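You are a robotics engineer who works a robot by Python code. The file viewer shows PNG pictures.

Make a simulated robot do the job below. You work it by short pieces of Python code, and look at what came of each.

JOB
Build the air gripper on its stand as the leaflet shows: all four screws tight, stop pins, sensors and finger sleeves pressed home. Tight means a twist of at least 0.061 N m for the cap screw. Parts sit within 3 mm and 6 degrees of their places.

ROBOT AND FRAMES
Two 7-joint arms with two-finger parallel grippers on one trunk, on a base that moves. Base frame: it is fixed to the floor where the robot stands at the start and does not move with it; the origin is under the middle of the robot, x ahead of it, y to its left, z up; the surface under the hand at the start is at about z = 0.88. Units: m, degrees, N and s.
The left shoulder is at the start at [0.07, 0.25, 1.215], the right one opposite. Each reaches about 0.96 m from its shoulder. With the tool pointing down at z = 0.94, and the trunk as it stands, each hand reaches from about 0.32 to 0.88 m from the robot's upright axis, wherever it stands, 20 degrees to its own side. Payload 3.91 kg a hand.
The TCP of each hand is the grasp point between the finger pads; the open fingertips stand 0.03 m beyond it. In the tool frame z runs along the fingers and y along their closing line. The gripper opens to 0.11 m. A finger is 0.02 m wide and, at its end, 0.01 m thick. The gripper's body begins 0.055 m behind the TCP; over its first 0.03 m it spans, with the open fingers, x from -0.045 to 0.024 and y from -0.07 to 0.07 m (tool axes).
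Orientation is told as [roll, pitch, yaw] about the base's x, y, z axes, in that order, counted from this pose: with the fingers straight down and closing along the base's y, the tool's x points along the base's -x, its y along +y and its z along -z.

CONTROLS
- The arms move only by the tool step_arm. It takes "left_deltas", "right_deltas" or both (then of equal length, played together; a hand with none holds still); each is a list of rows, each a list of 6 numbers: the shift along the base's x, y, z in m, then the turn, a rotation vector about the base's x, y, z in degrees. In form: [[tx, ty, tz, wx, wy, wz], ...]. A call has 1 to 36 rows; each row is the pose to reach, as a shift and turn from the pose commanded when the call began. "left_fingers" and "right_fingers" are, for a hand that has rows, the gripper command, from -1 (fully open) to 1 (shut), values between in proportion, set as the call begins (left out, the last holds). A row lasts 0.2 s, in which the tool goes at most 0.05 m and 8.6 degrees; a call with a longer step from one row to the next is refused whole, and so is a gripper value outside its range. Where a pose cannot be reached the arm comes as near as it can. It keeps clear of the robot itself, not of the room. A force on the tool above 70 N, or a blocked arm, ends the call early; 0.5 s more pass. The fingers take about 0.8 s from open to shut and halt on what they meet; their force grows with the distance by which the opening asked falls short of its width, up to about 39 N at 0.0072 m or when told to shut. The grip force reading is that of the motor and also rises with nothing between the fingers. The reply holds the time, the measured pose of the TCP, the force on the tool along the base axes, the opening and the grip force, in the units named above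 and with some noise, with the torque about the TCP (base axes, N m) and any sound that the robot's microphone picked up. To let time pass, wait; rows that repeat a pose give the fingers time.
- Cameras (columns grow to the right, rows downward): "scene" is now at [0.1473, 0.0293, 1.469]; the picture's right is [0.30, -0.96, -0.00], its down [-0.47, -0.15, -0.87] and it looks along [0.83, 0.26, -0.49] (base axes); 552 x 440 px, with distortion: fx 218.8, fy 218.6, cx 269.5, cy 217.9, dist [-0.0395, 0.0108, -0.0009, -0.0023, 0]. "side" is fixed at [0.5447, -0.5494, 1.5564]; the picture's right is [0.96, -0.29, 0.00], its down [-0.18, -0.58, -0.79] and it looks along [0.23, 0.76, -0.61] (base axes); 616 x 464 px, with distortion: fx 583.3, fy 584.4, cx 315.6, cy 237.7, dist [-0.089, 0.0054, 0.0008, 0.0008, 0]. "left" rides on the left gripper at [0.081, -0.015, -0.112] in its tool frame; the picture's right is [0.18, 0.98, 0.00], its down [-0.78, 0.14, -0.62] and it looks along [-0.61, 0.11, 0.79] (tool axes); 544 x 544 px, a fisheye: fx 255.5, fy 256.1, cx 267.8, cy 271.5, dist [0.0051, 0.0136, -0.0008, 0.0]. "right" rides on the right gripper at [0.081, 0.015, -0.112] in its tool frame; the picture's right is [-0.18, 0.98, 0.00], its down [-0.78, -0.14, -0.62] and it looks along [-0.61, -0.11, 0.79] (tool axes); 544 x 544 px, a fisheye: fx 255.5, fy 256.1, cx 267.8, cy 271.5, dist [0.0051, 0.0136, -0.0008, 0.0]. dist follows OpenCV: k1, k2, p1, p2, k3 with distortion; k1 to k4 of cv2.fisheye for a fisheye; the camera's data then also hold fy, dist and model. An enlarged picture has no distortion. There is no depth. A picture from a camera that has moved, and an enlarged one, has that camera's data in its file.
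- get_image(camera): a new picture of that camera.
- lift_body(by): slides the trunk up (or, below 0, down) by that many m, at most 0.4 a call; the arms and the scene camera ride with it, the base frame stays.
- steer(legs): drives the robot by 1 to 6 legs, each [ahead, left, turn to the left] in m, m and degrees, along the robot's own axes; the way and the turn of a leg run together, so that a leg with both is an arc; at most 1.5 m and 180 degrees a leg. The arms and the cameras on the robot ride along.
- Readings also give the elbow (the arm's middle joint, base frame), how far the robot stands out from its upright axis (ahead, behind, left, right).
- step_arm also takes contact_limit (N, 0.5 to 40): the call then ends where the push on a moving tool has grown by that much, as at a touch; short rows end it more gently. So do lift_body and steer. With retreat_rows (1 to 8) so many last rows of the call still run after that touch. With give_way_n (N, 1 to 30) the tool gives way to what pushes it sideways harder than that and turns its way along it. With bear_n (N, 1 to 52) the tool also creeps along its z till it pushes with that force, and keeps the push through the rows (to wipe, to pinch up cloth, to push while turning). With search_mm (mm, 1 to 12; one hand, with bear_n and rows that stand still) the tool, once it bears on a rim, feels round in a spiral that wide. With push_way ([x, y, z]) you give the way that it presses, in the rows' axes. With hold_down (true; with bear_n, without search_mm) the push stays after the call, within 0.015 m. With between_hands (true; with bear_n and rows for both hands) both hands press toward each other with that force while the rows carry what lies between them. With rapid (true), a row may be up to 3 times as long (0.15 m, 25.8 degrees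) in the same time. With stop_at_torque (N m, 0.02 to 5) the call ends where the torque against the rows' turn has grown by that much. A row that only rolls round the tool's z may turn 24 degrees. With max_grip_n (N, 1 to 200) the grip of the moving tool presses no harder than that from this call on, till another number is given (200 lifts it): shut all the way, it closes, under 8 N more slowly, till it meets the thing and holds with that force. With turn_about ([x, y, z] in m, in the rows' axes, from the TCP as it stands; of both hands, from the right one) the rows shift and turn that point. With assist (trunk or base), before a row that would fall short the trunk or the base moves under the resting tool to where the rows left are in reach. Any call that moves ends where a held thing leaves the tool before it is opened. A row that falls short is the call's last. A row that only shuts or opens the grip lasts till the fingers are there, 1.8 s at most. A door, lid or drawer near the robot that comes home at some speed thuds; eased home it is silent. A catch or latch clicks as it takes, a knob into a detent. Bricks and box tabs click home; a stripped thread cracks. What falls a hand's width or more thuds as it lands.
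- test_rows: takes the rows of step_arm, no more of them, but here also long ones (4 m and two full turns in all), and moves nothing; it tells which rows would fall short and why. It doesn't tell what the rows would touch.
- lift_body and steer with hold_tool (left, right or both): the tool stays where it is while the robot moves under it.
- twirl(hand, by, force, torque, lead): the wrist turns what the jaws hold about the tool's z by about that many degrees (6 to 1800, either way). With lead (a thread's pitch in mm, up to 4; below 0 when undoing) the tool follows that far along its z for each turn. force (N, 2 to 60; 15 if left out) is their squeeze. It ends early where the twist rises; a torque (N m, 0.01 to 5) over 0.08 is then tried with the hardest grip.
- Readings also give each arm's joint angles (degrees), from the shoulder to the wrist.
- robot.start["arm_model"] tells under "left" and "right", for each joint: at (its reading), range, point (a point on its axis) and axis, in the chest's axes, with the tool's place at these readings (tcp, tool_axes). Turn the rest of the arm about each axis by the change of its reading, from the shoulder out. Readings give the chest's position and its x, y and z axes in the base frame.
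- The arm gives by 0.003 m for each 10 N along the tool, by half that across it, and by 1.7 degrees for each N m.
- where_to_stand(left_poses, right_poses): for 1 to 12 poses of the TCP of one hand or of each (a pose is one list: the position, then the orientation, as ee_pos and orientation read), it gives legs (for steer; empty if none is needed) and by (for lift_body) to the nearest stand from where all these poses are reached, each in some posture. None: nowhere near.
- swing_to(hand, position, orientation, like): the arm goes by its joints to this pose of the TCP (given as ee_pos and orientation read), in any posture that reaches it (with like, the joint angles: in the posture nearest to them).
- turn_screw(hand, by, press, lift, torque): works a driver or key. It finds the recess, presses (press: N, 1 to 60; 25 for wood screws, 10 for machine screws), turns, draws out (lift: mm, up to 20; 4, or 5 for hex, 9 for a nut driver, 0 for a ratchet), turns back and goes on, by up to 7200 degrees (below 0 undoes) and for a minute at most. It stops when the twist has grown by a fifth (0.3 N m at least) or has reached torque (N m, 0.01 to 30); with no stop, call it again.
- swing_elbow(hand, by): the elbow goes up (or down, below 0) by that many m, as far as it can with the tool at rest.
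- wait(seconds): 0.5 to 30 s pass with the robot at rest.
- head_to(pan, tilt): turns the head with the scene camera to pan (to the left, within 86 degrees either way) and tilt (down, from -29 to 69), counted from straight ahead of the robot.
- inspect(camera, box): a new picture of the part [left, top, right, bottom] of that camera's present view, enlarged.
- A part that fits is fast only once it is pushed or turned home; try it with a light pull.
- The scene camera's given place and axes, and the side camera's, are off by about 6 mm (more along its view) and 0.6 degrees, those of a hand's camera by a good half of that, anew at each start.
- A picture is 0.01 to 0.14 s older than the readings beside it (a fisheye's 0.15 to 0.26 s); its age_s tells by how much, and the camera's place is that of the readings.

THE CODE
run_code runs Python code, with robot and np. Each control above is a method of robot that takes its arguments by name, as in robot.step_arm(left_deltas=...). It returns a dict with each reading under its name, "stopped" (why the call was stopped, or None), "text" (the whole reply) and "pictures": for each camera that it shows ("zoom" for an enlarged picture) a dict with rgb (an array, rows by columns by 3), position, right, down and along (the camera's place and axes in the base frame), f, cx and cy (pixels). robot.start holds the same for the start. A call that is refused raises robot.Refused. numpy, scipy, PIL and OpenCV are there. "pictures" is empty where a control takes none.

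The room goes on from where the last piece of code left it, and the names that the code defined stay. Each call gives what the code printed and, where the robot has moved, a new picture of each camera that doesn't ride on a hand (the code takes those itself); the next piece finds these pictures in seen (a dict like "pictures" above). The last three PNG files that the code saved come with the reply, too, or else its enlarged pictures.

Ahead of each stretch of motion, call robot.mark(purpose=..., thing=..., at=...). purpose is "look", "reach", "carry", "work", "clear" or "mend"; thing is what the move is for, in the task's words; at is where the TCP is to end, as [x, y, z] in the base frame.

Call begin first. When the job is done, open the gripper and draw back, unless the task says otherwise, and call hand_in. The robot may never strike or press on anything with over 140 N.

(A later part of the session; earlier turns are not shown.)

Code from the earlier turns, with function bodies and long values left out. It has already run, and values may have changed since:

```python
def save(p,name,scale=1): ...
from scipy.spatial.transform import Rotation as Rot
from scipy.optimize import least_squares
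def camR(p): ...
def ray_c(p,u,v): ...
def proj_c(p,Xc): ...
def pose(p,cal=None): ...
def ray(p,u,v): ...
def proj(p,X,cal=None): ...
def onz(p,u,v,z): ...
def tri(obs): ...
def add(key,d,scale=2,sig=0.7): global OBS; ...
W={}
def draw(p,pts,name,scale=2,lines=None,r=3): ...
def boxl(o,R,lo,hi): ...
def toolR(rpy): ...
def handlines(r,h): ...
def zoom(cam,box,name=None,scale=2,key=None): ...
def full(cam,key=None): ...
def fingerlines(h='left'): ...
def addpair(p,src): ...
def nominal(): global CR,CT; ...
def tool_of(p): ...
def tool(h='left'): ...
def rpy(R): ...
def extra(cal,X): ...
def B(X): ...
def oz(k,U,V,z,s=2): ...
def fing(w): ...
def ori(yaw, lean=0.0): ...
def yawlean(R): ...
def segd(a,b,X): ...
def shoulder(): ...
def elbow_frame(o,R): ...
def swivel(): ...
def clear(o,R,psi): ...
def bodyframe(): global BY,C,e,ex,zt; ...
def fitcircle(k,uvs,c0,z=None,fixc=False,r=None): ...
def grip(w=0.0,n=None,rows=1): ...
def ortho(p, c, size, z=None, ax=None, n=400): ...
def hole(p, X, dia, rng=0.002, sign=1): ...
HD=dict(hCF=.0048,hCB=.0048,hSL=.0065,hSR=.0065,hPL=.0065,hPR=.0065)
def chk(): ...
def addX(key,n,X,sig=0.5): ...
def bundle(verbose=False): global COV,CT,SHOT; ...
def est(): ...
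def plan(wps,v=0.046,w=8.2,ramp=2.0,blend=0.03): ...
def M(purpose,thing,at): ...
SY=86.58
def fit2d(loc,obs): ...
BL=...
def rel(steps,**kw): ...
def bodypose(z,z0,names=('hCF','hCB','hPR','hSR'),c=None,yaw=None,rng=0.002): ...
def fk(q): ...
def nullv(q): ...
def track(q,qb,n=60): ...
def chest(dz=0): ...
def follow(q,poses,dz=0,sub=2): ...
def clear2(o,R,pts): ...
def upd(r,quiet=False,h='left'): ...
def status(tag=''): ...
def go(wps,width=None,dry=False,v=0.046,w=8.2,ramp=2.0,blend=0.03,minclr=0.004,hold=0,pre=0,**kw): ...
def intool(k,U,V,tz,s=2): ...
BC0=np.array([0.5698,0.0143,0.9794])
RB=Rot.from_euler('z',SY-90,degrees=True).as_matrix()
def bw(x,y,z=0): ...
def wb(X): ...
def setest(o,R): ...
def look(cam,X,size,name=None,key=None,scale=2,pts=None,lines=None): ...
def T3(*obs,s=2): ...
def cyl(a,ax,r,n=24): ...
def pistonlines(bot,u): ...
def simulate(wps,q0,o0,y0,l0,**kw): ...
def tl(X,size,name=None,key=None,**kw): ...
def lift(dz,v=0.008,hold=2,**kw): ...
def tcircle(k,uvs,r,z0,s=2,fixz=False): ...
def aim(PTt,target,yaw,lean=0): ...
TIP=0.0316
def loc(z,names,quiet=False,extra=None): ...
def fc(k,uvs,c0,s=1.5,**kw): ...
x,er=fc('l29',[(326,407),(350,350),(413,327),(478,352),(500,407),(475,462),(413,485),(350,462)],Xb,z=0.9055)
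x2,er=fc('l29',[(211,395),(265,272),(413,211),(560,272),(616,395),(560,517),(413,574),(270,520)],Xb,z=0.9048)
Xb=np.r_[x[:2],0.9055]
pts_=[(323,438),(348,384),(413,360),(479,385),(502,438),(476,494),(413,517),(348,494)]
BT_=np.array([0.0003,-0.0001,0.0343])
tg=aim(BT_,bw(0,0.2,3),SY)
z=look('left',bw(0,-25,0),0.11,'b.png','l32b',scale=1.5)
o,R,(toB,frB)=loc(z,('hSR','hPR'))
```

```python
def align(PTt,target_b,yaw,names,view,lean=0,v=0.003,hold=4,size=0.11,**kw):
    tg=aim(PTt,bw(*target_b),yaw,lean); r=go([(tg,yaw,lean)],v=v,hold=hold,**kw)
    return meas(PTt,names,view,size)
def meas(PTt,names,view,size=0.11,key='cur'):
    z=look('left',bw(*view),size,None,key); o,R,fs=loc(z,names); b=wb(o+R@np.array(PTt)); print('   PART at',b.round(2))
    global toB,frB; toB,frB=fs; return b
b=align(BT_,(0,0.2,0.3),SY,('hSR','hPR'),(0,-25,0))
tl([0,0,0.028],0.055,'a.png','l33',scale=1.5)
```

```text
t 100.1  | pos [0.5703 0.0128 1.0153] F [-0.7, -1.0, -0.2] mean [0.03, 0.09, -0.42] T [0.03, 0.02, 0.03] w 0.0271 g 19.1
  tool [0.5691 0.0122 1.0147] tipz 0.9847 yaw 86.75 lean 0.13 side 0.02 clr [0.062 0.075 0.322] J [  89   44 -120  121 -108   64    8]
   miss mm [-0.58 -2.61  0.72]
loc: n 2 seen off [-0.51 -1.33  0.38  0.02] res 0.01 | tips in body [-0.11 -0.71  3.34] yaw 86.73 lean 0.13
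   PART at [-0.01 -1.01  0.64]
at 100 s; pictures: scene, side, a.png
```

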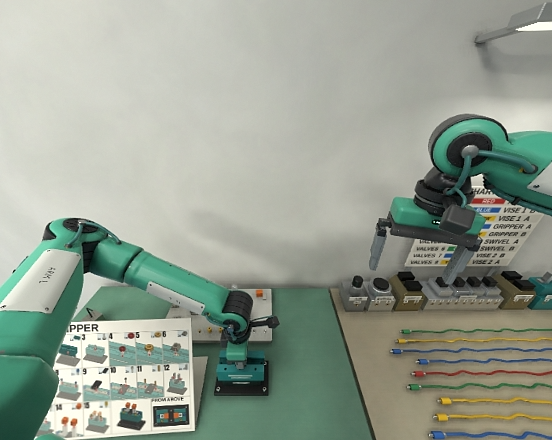

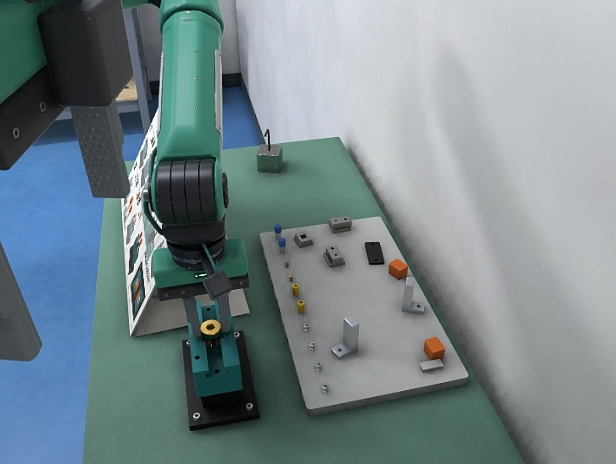

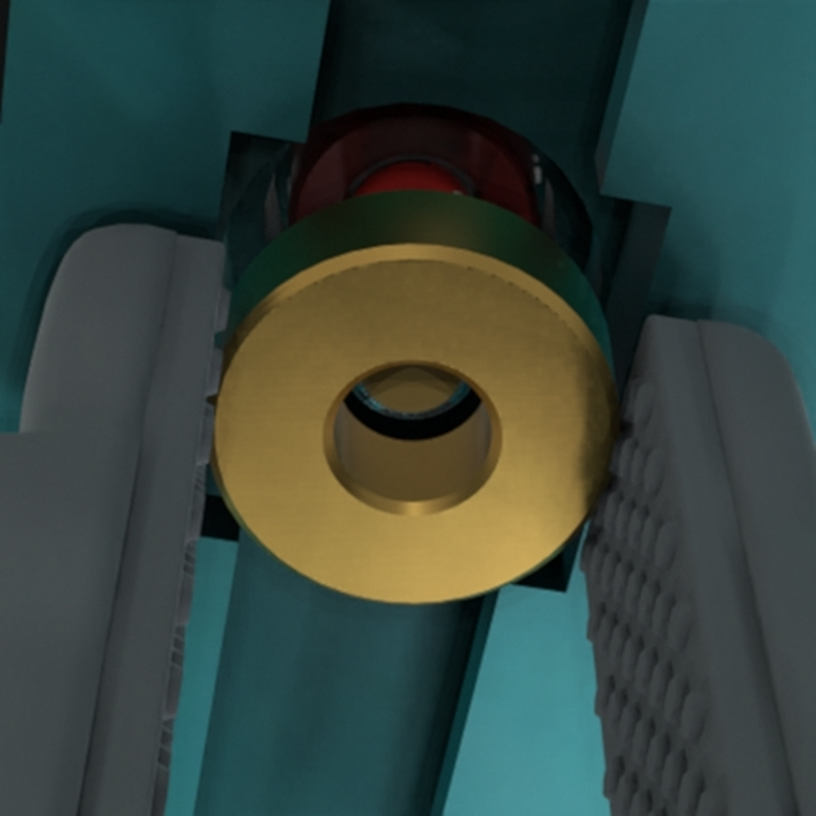

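```python
b=align(BT_,(0,0.0,-2.2),SY,('hSR','hPR'),(0,-25,0),v=0.0015,hold=3)
tl([0,0,0.028],0.055,'a.png','l34',scale=1.5)
```

```text
t 101.8  | pos [0.5701 0.0152 1.0137] F [0.3, 0.2, 0.6] mean [-0.12, -0.27, -0.13] T [-0.01, 0.02, 0.01] w 0.0271 g 19.2
  tool [0.57   0.0138 1.0113] tipz 0.9813 yaw 86.65 lean 0.22 side 0.04 clr [0.058 0.073 0.321] J [  89   44 -120  121 -108   64    8]
   miss mm [ 0.23 -0.83 -0.15]
loc: n 2 seen off [-0.33 -0.89  0.07  0.01] res 0.01 | tips in body [0.44 0.52 0.27] yaw 86.64 lean 0.22
   PART at [ 0.54  0.23 -2.43]
at 102 s; pictures: scene, side, a.png
```

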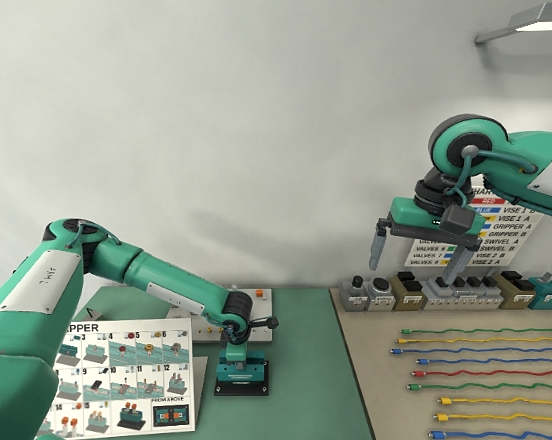

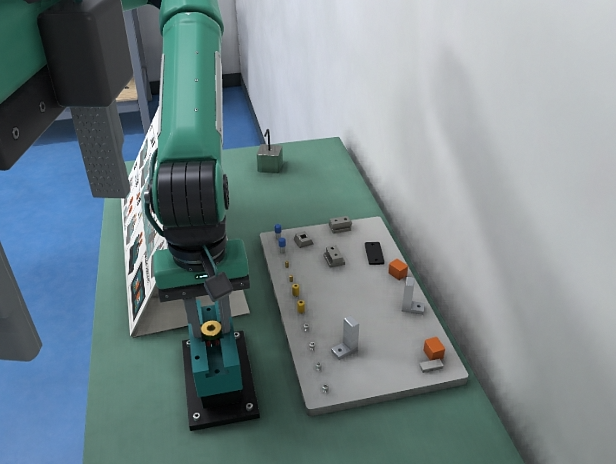

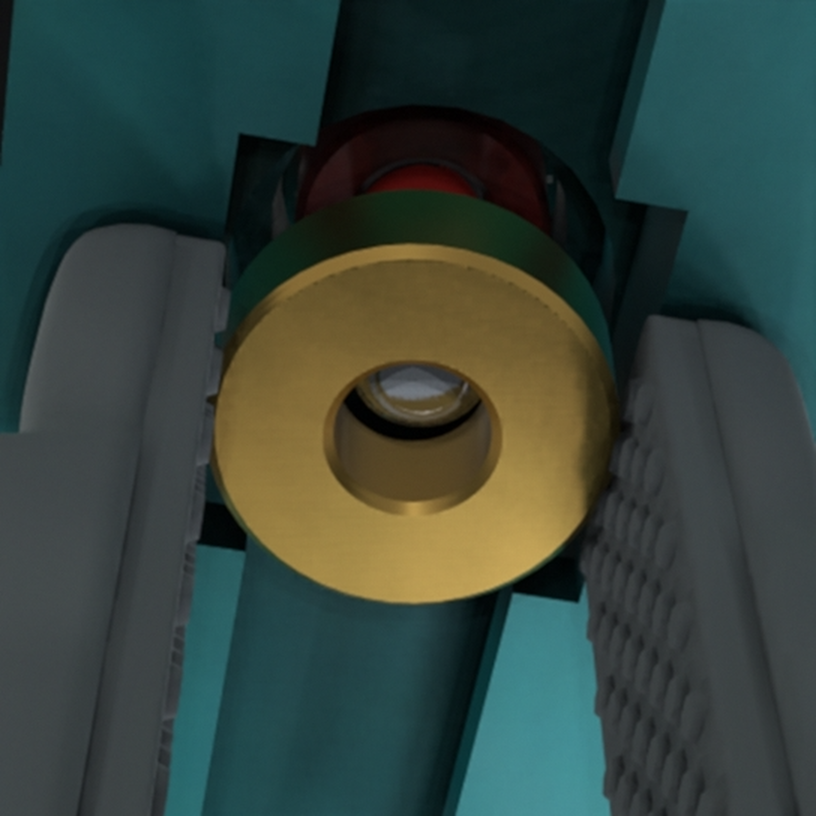

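```python
M('clear','brass ring',tool()[0])
r=rel([[0,0,0]]*3,left_fingers=fing(0.036),max_grip_n=200)
meas(BT_,('hSR','hPR'),(0,-25,0))
def circ(cb,r): return np.array([frB(np.array(cb)+[r*np.cos(t),r*np.sin(t),0]) for t in np.linspace(0,2*np.pi,40)])
tl([0,0,0.04],0.055,'a.png','l35',scale=1.5,lines=[circ((0,0,-14.8),13.2),circ((0,0,-2),3.3)])
look('side',bw(0,0,-5),0.06,'c.png','s35',scale=1.5)
```

```text
t 102.8  | pos [0.5694 0.0154 1.0122] F [0.0, 0.3, 0.5] mean [0.18, 0.07, 0.29] T [0.03, 0.02, -0.03] w 0.0366 g 0.0
  tool [0.57   0.0132 1.0112] tipz 0.9812 yaw 86.62 lean 0.19 side 0.10 clr [0.058 0.074 0.321] J [  89   44 -120  121 -108   64    8]
loc: n 2 seen off [ 0.5  -1.41 -0.16 -0.02] res 0.03 | tips in body [-0.41  0.44  0.38] yaw 86.64 lean 0.19
   PART at [-0.31  0.15 -2.32]
at 103 s; pictures: scene, side, a.png, c.png
```

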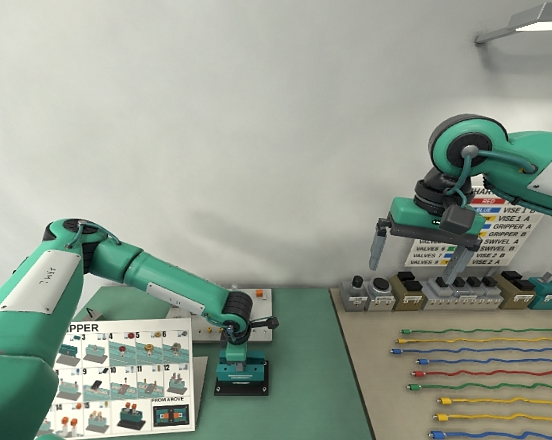

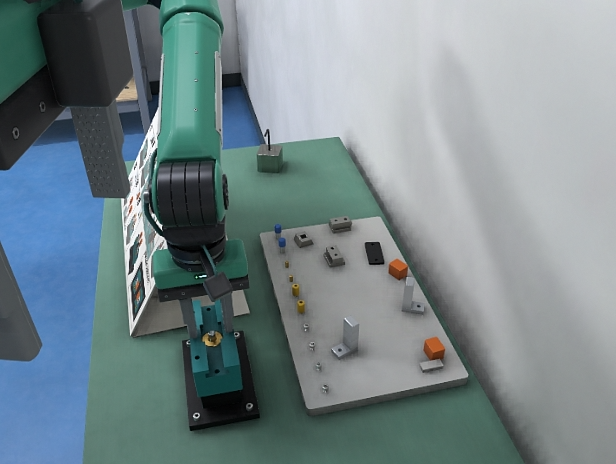

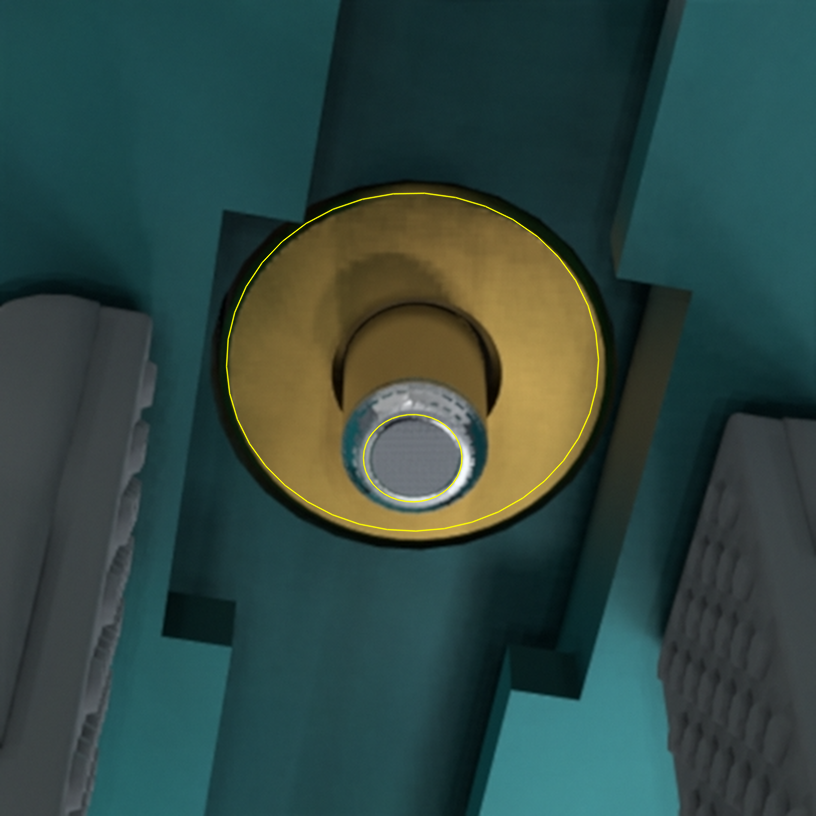

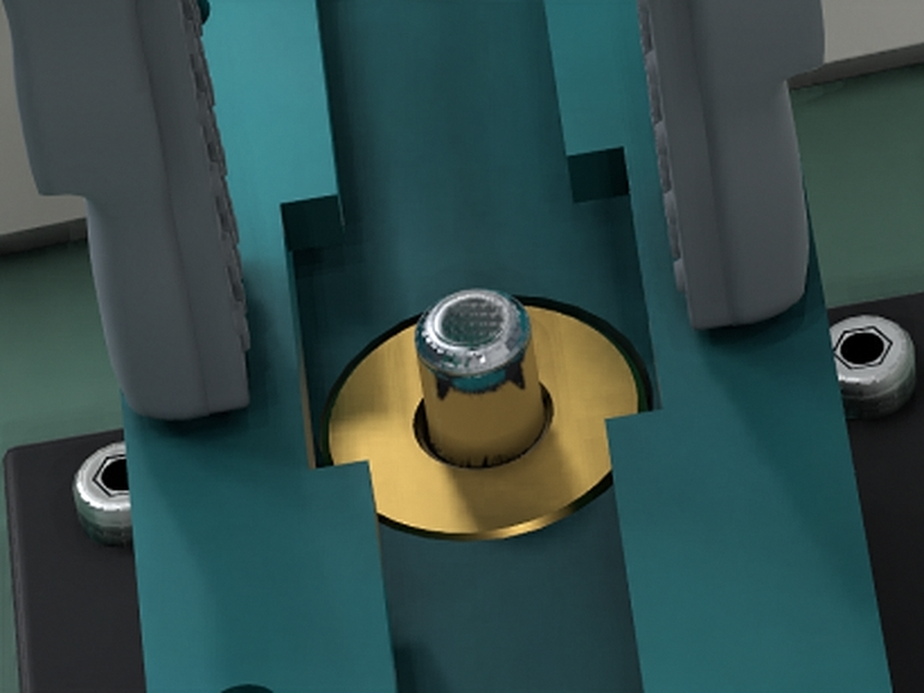

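```python
cs=np.array([oz('l0_trayB',*uv,0.9085) for uv in [(555,455),(706,458),(712,540),(565,540)]]); print(cs)
d=cs[1]+cs[2]-cs[0]-cs[3]; wy=np.degrees(np.arctan2(-d[0],d[1])); print(wy,np.linalg.norm(d)/2,np.linalg.norm(cs[3]-cs[0]))
Xw=W['wedge'].copy()
M('reach','wedge',[Xw[0],Xw[1],0.934])
o,R=est()
go([(o+[0,0,0.03],SY),([0.69,0.04,1.04],70),([Xw[0],Xw[1]-0.03,1.01],wy+8),([Xw[0],Xw[1],0.985],wy),([Xw[0],Xw[1],0.952],wy)],width=0.04,hold=6,ramp=3,blend=[0.015,0.06,0.02,0.015])
look('left',Xw,0.055,'a.png','l36',pts={'r':Xw},scale=2)
```

```text
[[0.7651 0.259  0.9085]
 [0.7606 0.287  0.9085]
 [0.7785 0.2891 0.9085]
 [0.7836 0.2612 0.9085]]
9.771951108595738 0.02833328942275515 0.01859168706824799
t 107.3  | pos [0.7722 0.2744 0.9519] F [0.1, -0.7, 0.3] mean [0.27, 0.08, -0.02] T [0.0, 0.02, -0.01] w 0.0402 g 0.1
  tool [0.7723 0.2747 0.9518] tipz 0.9218 yaw 9.91 lean -0.11 side -0.29 clr [0.067 0.078 0.147] J [  85   64 -122   86  -90   53 -128]
   miss mm [-0.15  0.5  -0.2 ]
at 107 s; pictures: scene, side, a.png
```

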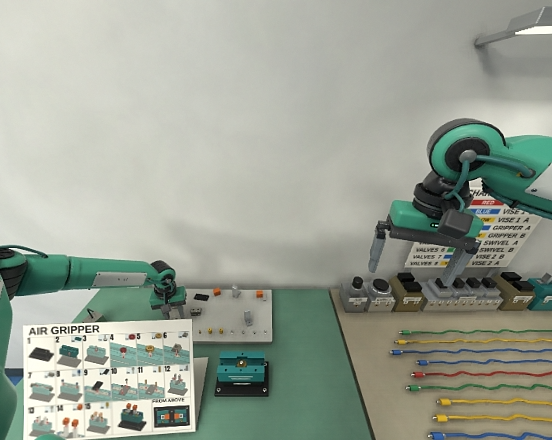

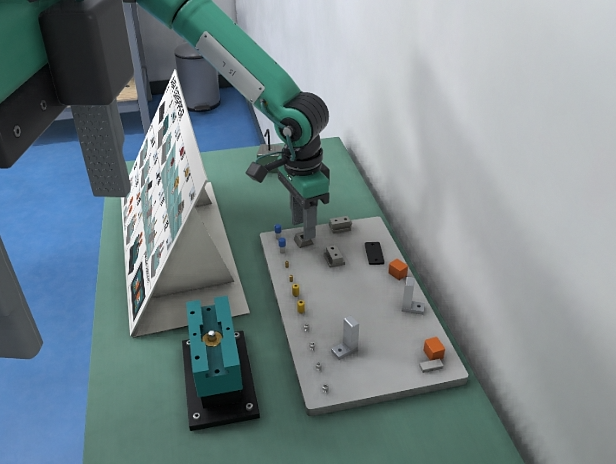

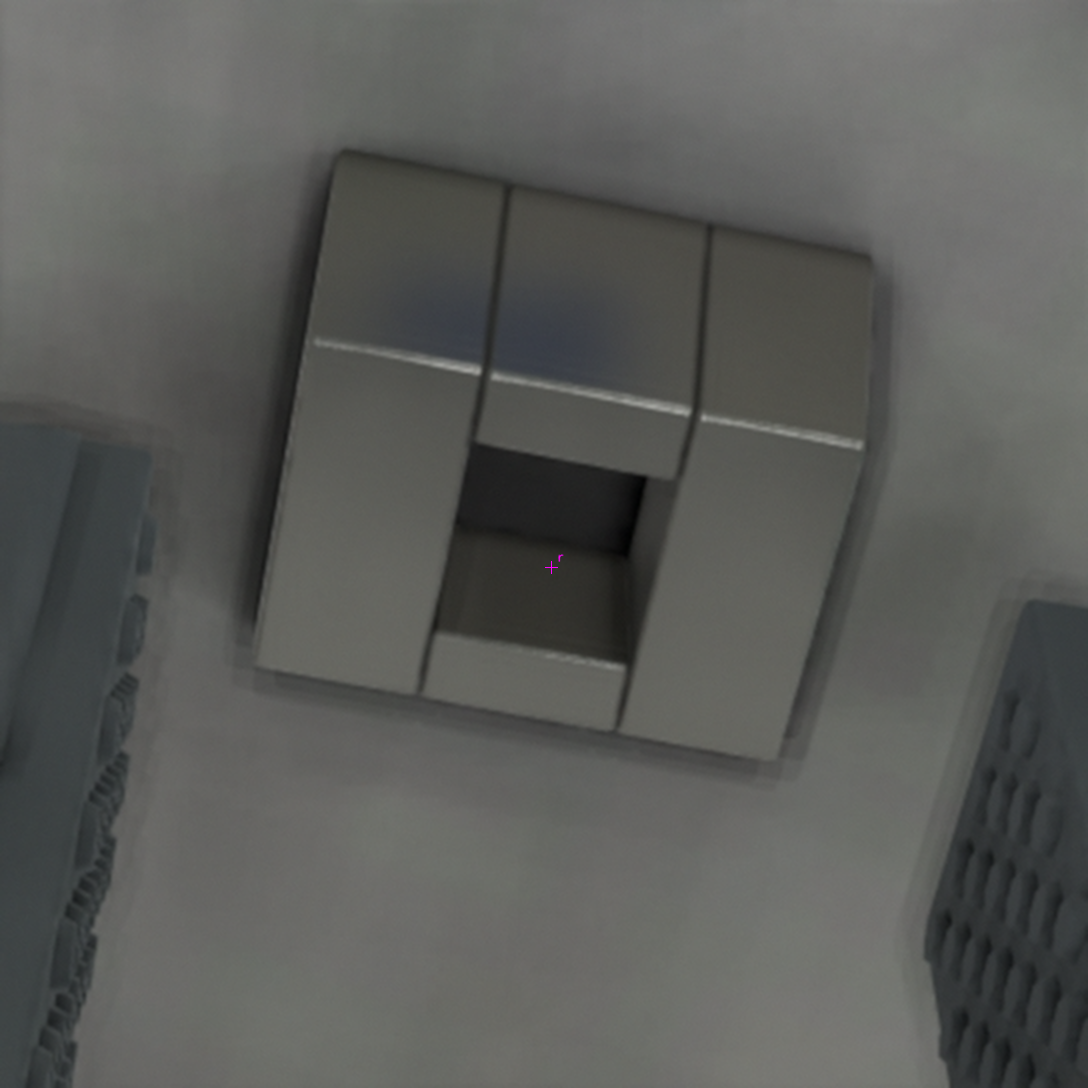

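```python
cs=np.array([oz('l36',*uv,0.9085) for uv in [(309,341),(866,446),(778,761),(255,665)]]); hs=np.array([oz('l36',*uv,0.9085) for uv in [(473,442),(680,479),(629,664),(436,631)]])
Xw=(cs.mean(0)+hs.mean(0))/2; d=cs[1]+cs[2]-cs[0]-cs[3]; wy=np.degrees(np.arctan2(-d[0],d[1])); print(Xw,wy,'width',np.linalg.norm(d)/2,'top len',np.linalg.norm(cs[3]+cs[2]-cs[0]-cs[1])/2,'hole',np.linalg.norm(hs[1]-hs[0]),np.linalg.norm(hs[2]-hs[1]))
Rw=Rot.from_euler('z',wy,degrees=True).as_matrix()
for h in (0.895,0.896): print([((oz('l36',*uv,h)-Xw)@Rw*1e3).round(1) for uv in [(339,150),(873,256),(458,526),(628,556)]])
go([([Xw[0],Xw[1],0.9085-0.007+TIP],wy)],v=0.008)
grip(0.0,n=20,rows=3)
za=tl([0,0,0.028],0.055,None,'l37',scale=2)
M('carry','wedge',bw(0,0,32))
lift(0.035,v=0.006)
zb=tl([0,0,0.028],0.055,'b.png','l38',scale=2)
```

```text
[0.7715 0.274  0.9085] 8.825611553218154 width 0.028191291598657724 top len 0.01840763804183834 hole 0.01059100601113766 0.010791435770320143
[array([-13.6, -14.1, -13.5]), array([-13.7,  14.2, -13.5]), array([  6. ,  -4.2, -13.5]), array([  5.9,   5.3, -13.5])]
[array([-14. , -14.1, -12.5]), array([-14. ,  14.1, -12.5]), array([  5.5,  -4.3, -12.5]), array([  5.4,   5.2, -12.5])]
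t 108.5  | pos [0.7713 0.2733 0.9341] F [0.1, 0.4, -0.3] mean None T [0.03, 0.02, 0.01] w 0.0402 g 0.1
  tool [0.7717 0.2741 0.934 ] tipz 0.9040 yaw 8.86 lean -0.24 side 0.20 clr [0.059 0.086 0.147] J [  83   63 -122   84  -90   52 -129]
t 109.9  | pos [0.7709 0.2745 0.9342] F [0.3, 0.3, 1.4] mean [0.1, 0.34, 0.18] T [0.05, -0.04, 0.0] w 0.0279 g 18.7
  tool [0.7721 0.274  0.9344] tipz 0.9044 yaw 8.64 lean -0.06 side -0.01 clr [0.059 0.086 0.147] J [  83   63 -122   84  -90   51 -129]
t 112.1  | pos [0.7713 0.2747 0.9701] F [-0.5, -0.4, -0.4] mean [0.13, 0.49, -0.55] T [0.02, -0.01, -0.03] w 0.0279 g 19.0
  tool [0.772  0.2747 0.9684] tipz 0.9384 yaw 8.56 lean -0.12 side -0.02 clr [0.075 0.069 0.147] J [  86   66 -121   88  -90   56 -128]
   miss mm [-0.17  0.64 -1.09]
at 112 s; pictures: scene, side, b.png
```

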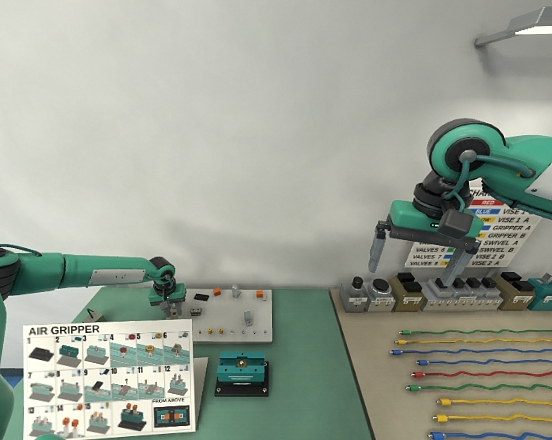

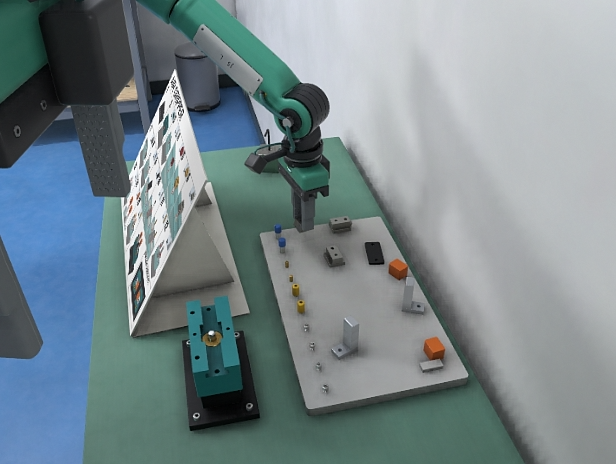

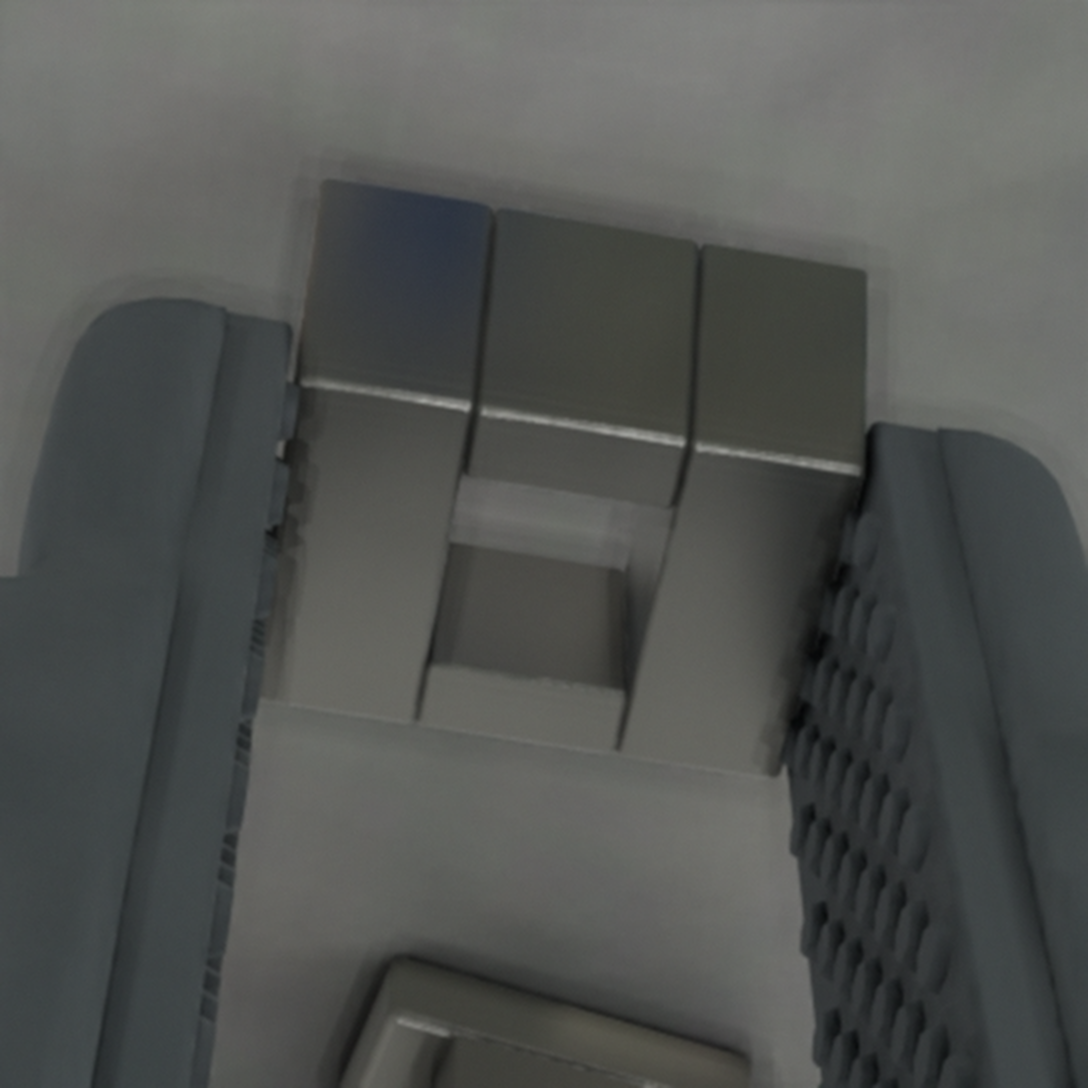

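```python
for tz in (0.0245,0.0255):
    hs=np.array([intool('l38',*uv,tz) for uv in [(462,474),(677,507),(626,691),(428,662)]])*1e3; cs=np.array([intool('l38',*uv,tz) for uv in [(298,381),(862,470),(776,776),(256,699)]])*1e3
    print(tz,hs.mean(0),cs.mean(0),np.linalg.norm(cs[1]+cs[2]-cs[0]-cs[3])/2,np.linalg.norm(cs[3]+cs[2]-cs[0]-cs[1])/2,(cs[1]+cs[2]-cs[0]-cs[3])/2)
WT=np.array([0.0005,0,0.0378])
tg=aim(WT,bw(0,0,3),SY)
go([([0.76,0.19,1.0],40),([0.70,0.05,1.022],75),([tg[0]+0.02,tg[1],1.034],SY),([tg[0],tg[1],1.032],SY),(tg,SY)],v=0.022,w=6,ramp=3,hold=6,blend=[0.04,0.05,0.02,0.008])
meas(WT,('hSR','hPR'),(0,-25,0))
tl([0,0,0.028],0.055,'a.png','l39',scale=1.5)
```

```text
0.0245 [ 0.4982 -0.1819 24.5   ] [ 0.4029 -0.1037 24.5   ] 27.495139204281696 18.221345771136352 [ 0.202  27.4944  0.    ]
0.0255 [-0.0815 -0.0737 25.5   ] [-0.1775  0.0052 25.5   ] 27.69665349258644 18.354891613466677 [ 0.2035 27.6959  0.    ]
t 118.5  | pos [0.5693 0.0155 1.0219] F [0.5, 0.4, -0.5] mean [0.27, 0.14, -0.89] T [-0.02, 0.01, -0.01] w 0.0279 g 18.3
  tool [0.5708 0.0133 1.0216] tipz 0.9916 yaw 86.72 lean 0.38 side 0.13 clr [0.068 0.074 0.32 ] J [  90   44 -121  121 -107   64    8]
   miss mm [ 0.96 -1.52  1.39]
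loc: n 2 seen off [ 1.02 -0.18  0.64  0.02] res 0.02 | tips in body [-0.06 -0.63  9.96] yaw 86.71 lean 0.38
   PART at [-0.07 -1.09  3.75]
at 119 s; pictures: scene, side, a.png
```

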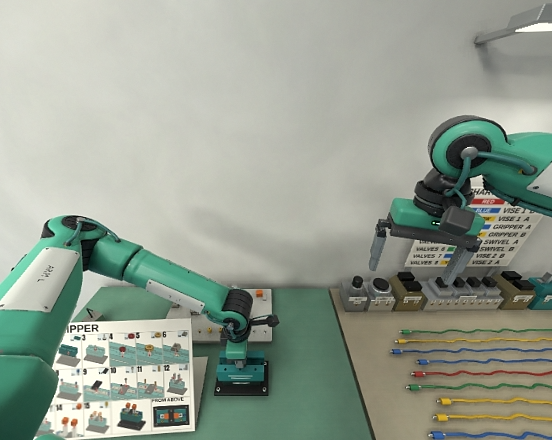

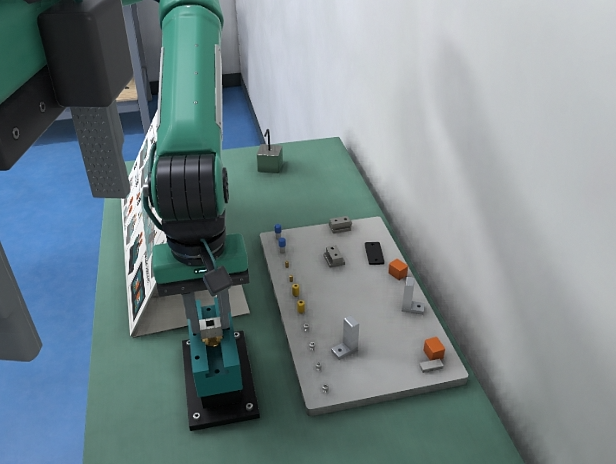

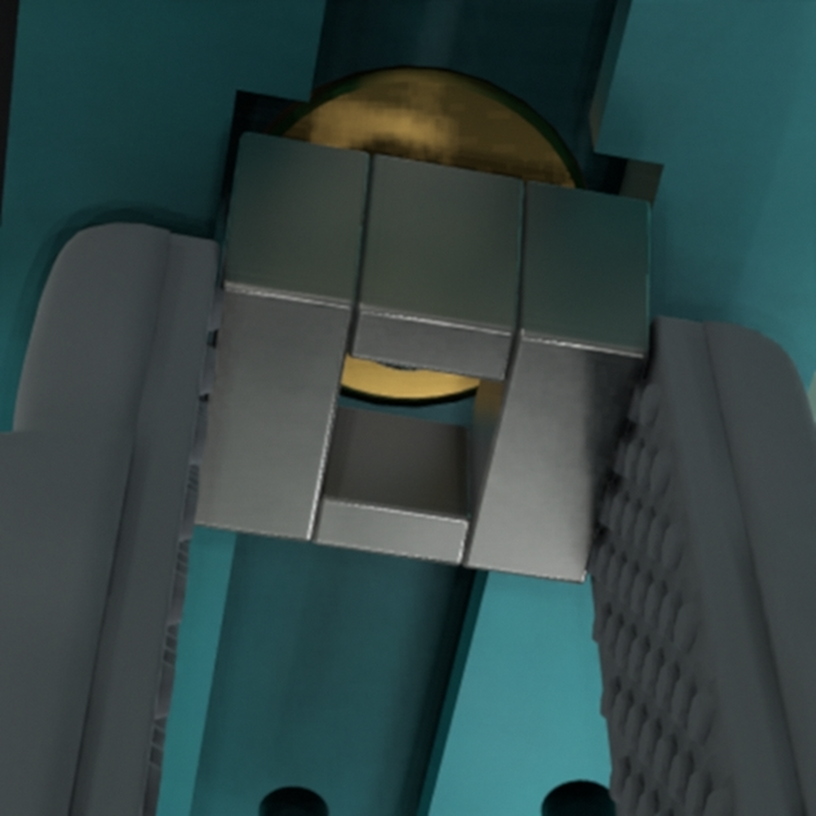

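```python
WT=np.array([-0.0002,0,0.0384])
b=align(WT,(0,0,-6.2),SY,('hSR','hPR'),(0,-25,0),v=0.002,hold=0,contact_limit=4)
tl([0,0,0.028],0.055,'a.png','l40',scale=1.5)
```

```text
t 119.8 STOP stopped in row 4 (left hand): the force on the tool changed by as much as was asked; the commanded pose now li | pos [0.5676 0.0145 1.0204] F [0.8, 0.0, 0.0] mean None T [0.0, -0.01, -0.01] w 0.0279 g 18.8
  tool [0.5705 0.0131 1.018 ] tipz 0.9880 yaw 86.60 lean 0.30 side 0.28 clr [0.064 0.074 0.32 ] J [  90   44 -120  121 -107   64    8]
loc: n 2 seen off [ 0.88 -1.07 -0.49 -0.01] res 0.04 | tips in body [-0.36  0.    7.52] yaw 86.61 lean 0.30
   PART at [-0.4   0.24  0.72]
at 120 s; pictures: scene, side, a.png
```

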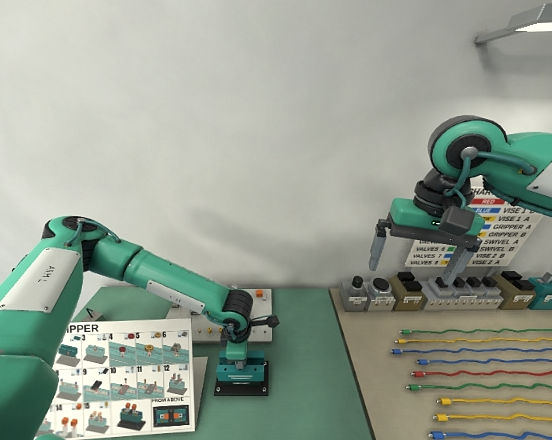

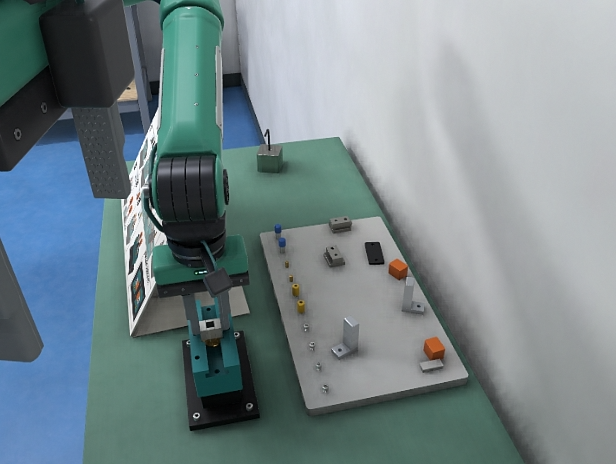

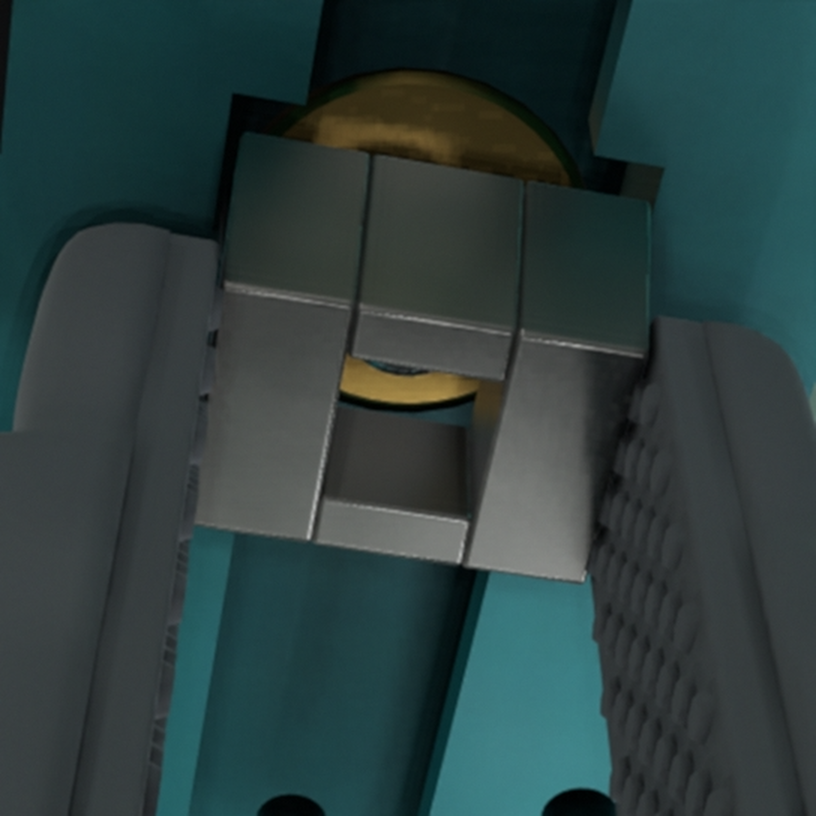

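```python
upd(robot.wait(seconds=0.8)); status()
meas(WT,('hSR','hPR'),(0,-25,0))
def boxb(lo,hi): return [np.array([frB(p) for p in L]) for L in boxl(np.zeros(3),np.eye(3),lo,hi)]
z=tl([0,0,0.034],0.04,'a.png','l41',scale=2,lines=[np.array([frB(p) for p in [(-14.9,-15.9,0),(14.8,-15.9,0),(14.8,15.8,0),(-14.9,15.8,0),(-14.9,-15.9,0)]])])
look('side',bw(0,0,3),0.05,'c.png','s41',scale=2)
```

```text
t 120.7  | pos [0.5675 0.0148 1.0207] F [0.9, 0.5, -0.6] mean [0.2, -0.19, -0.72] T [-0.01, -0.02, 0.01] w 0.0279 g 19.0
  tool [0.5704 0.0132 1.0183] tipz 0.9883 yaw 86.61 lean 0.28 side 0.26 clr [0.064 0.074 0.32 ] J [  90   44 -120  121 -107   64    8]
loc: n 2 seen off [ 0.97 -1.   -0.4  -0.01] res 0.04 | tips in body [-0.52  0.07  7.69] yaw 86.62 lean 0.28
   PART at [-0.55  0.3   0.89]
at 121 s; pictures: scene, side, a.png, c.png
```

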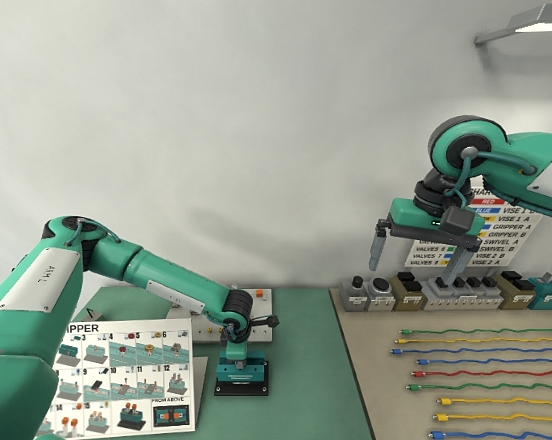

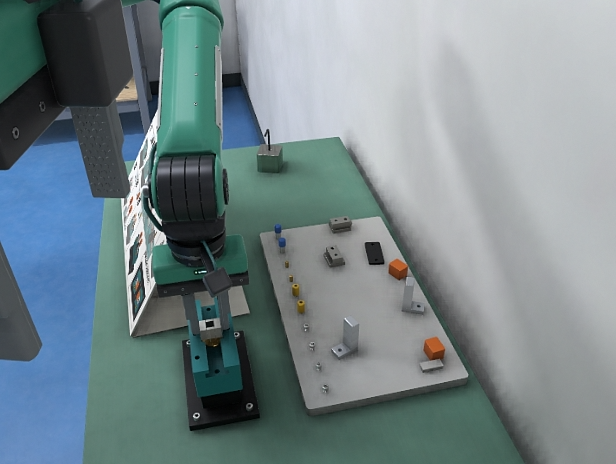

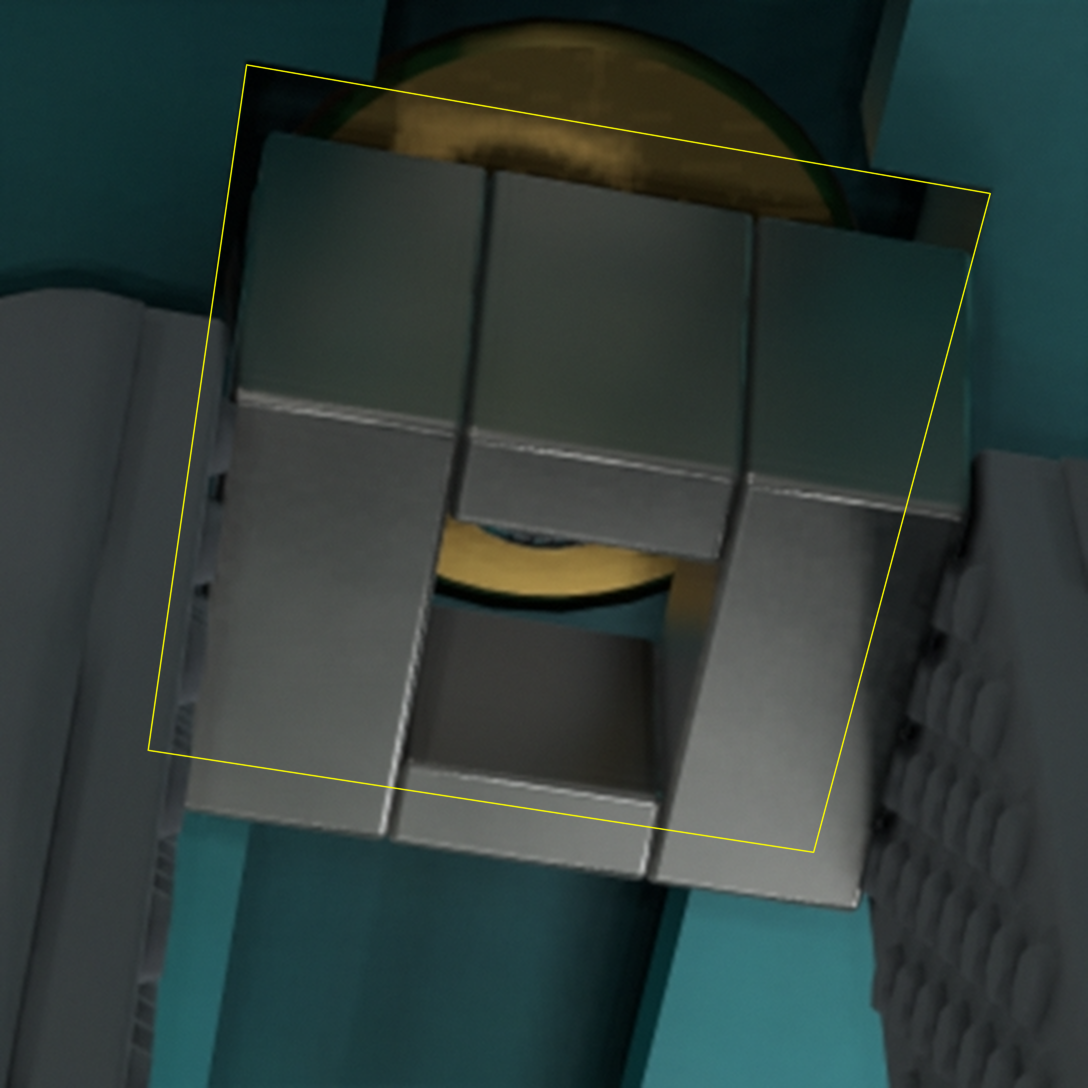

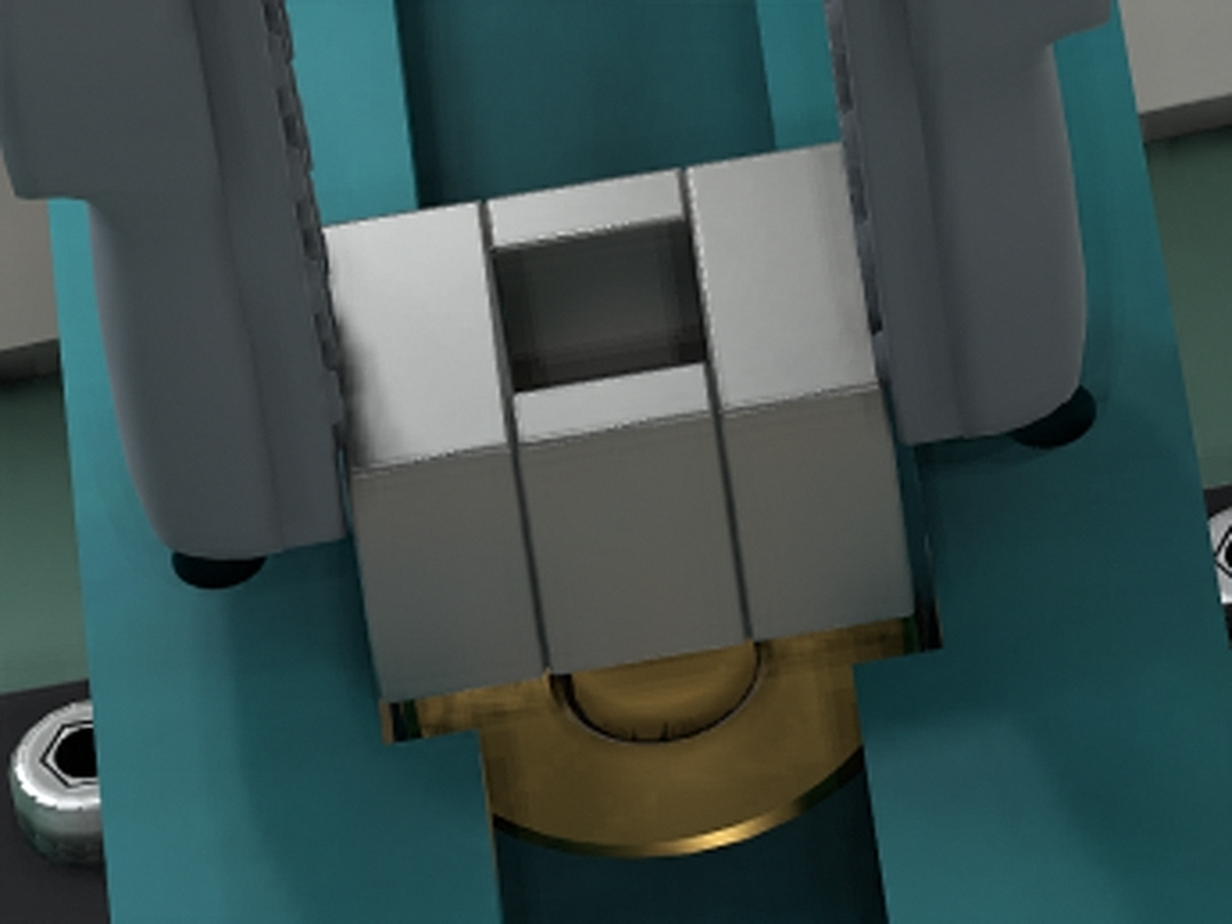

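```python
dx,dy=0.0008,-0.0003
r=rel([[dx,dy,0],[dx,dy,-0.0003]]+[[dx,dy,-0.0003-0.0012*i] for i in range(1,7)],contact_limit=5)
meas(WT,('hSR','hPR'),(0,-25,0))
z=tl([0,0,0.034],0.05,'a.png','l42',scale=1.5)
```

```text
t 122.6  | pos [0.5705 0.0148 1.0142] F [-1.1, -1.6, -0.7] mean None T [0.0, 0.04, 0.01] w 0.0279 g 19.1
  tool [0.5717 0.0137 1.0113] tipz 0.9813 yaw 86.61 lean 0.36 side 0.35 clr [0.059 0.073 0.319] J [  89   44 -121  120 -108   64    7]
loc: n 2 seen off [ 1.17  0.04 -0.72  0.  ] res 0.05 | tips in body [ 0.6  -0.39  1.05] yaw 86.61 lean 0.36
   PART at [ 0.56 -0.15 -5.75]
at 123 s; pictures: scene, side, a.png
```

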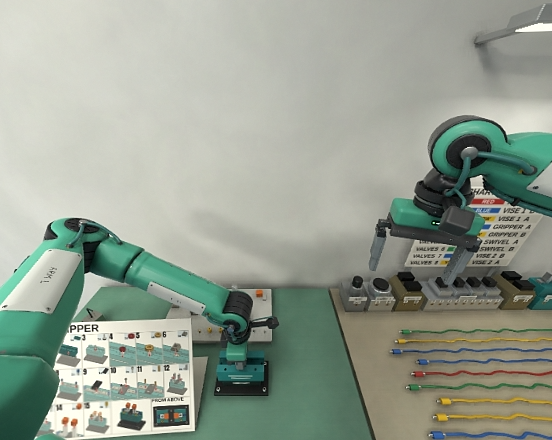

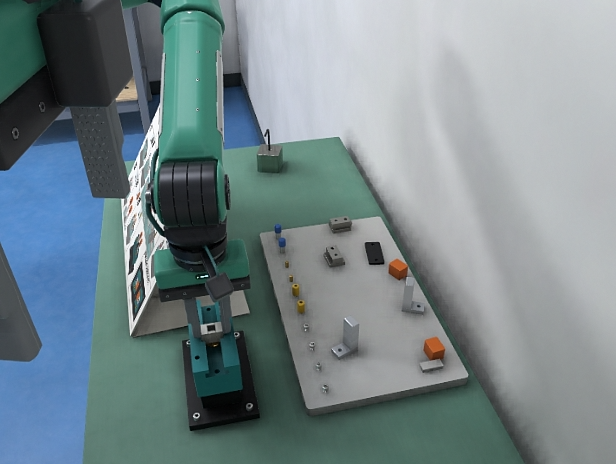

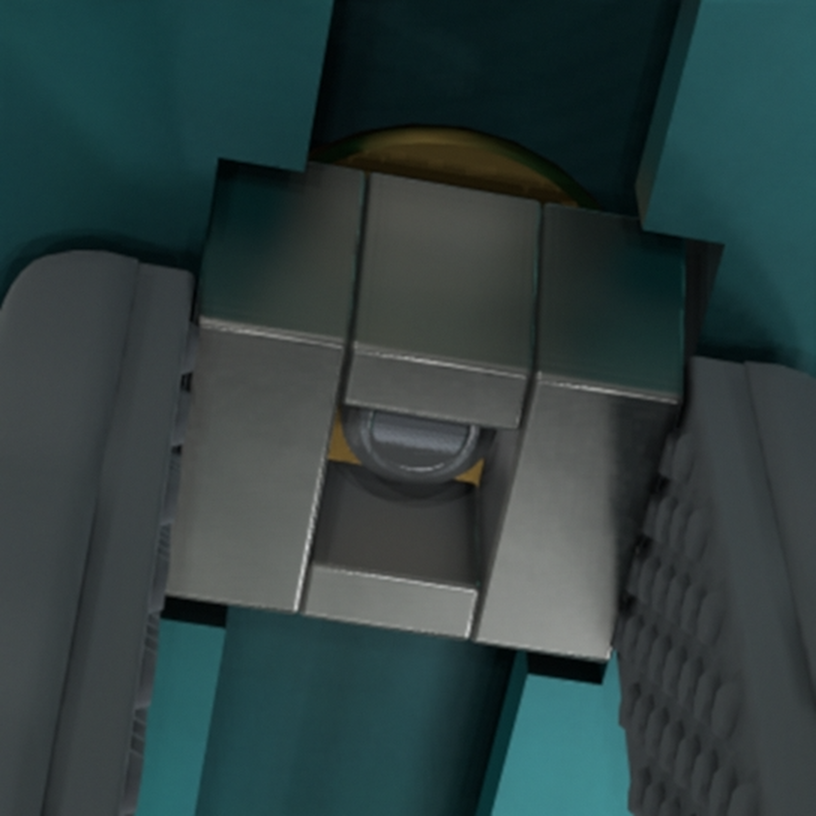

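```python
M('clear','wedge',tool()[0])
r=rel([[0,0,0]]*4,left_fingers=fing(0.037),max_grip_n=200)
meas(WT,('hSR','hPR'),(0,-25,0))
z=tl([0,0,0.034],0.05,'a.png','l43',scale=1.5,lines=[np.array([frB(p) for p in [(-14,-9.2,-1.4),(14,-9.2,-1.4),(14,9.2,-1.4),(-14,9.2,-1.4),(-14,-9.2,-1.4)]])])
look('side',bw(0,-65,-7),0.05,'b.png','s43',scale=2)
look('side',(W['jAs']+W['jAb'])/2-[0,0.01,0.008],0.05,'c.png','s43j',scale=2)
```

```text
t 123.5  | pos [0.5707 0.0148 1.0144] F [-0.1, -0.1, 0.3] mean [-0.33, 0.22, -0.04] T [-0.05, 0.0, 0.02] w 0.0372 g 0.0
  tool [0.5719 0.0137 1.0115] tipz 0.9815 yaw 86.63 lean 0.35 side 0.39 clr [0.059 0.073 0.319] J [  89   44 -121  120 -108   64    7]
loc: n 2 seen off [ 1.1  -0.57 -0.21  0.01] res 0.02 | tips in body [0.81 0.2  0.74] yaw 86.61 lean 0.35
   PART at [ 0.76  0.44 -6.06]
at 124 s; pictures: scene, side, a.png, b.png, c.png
```

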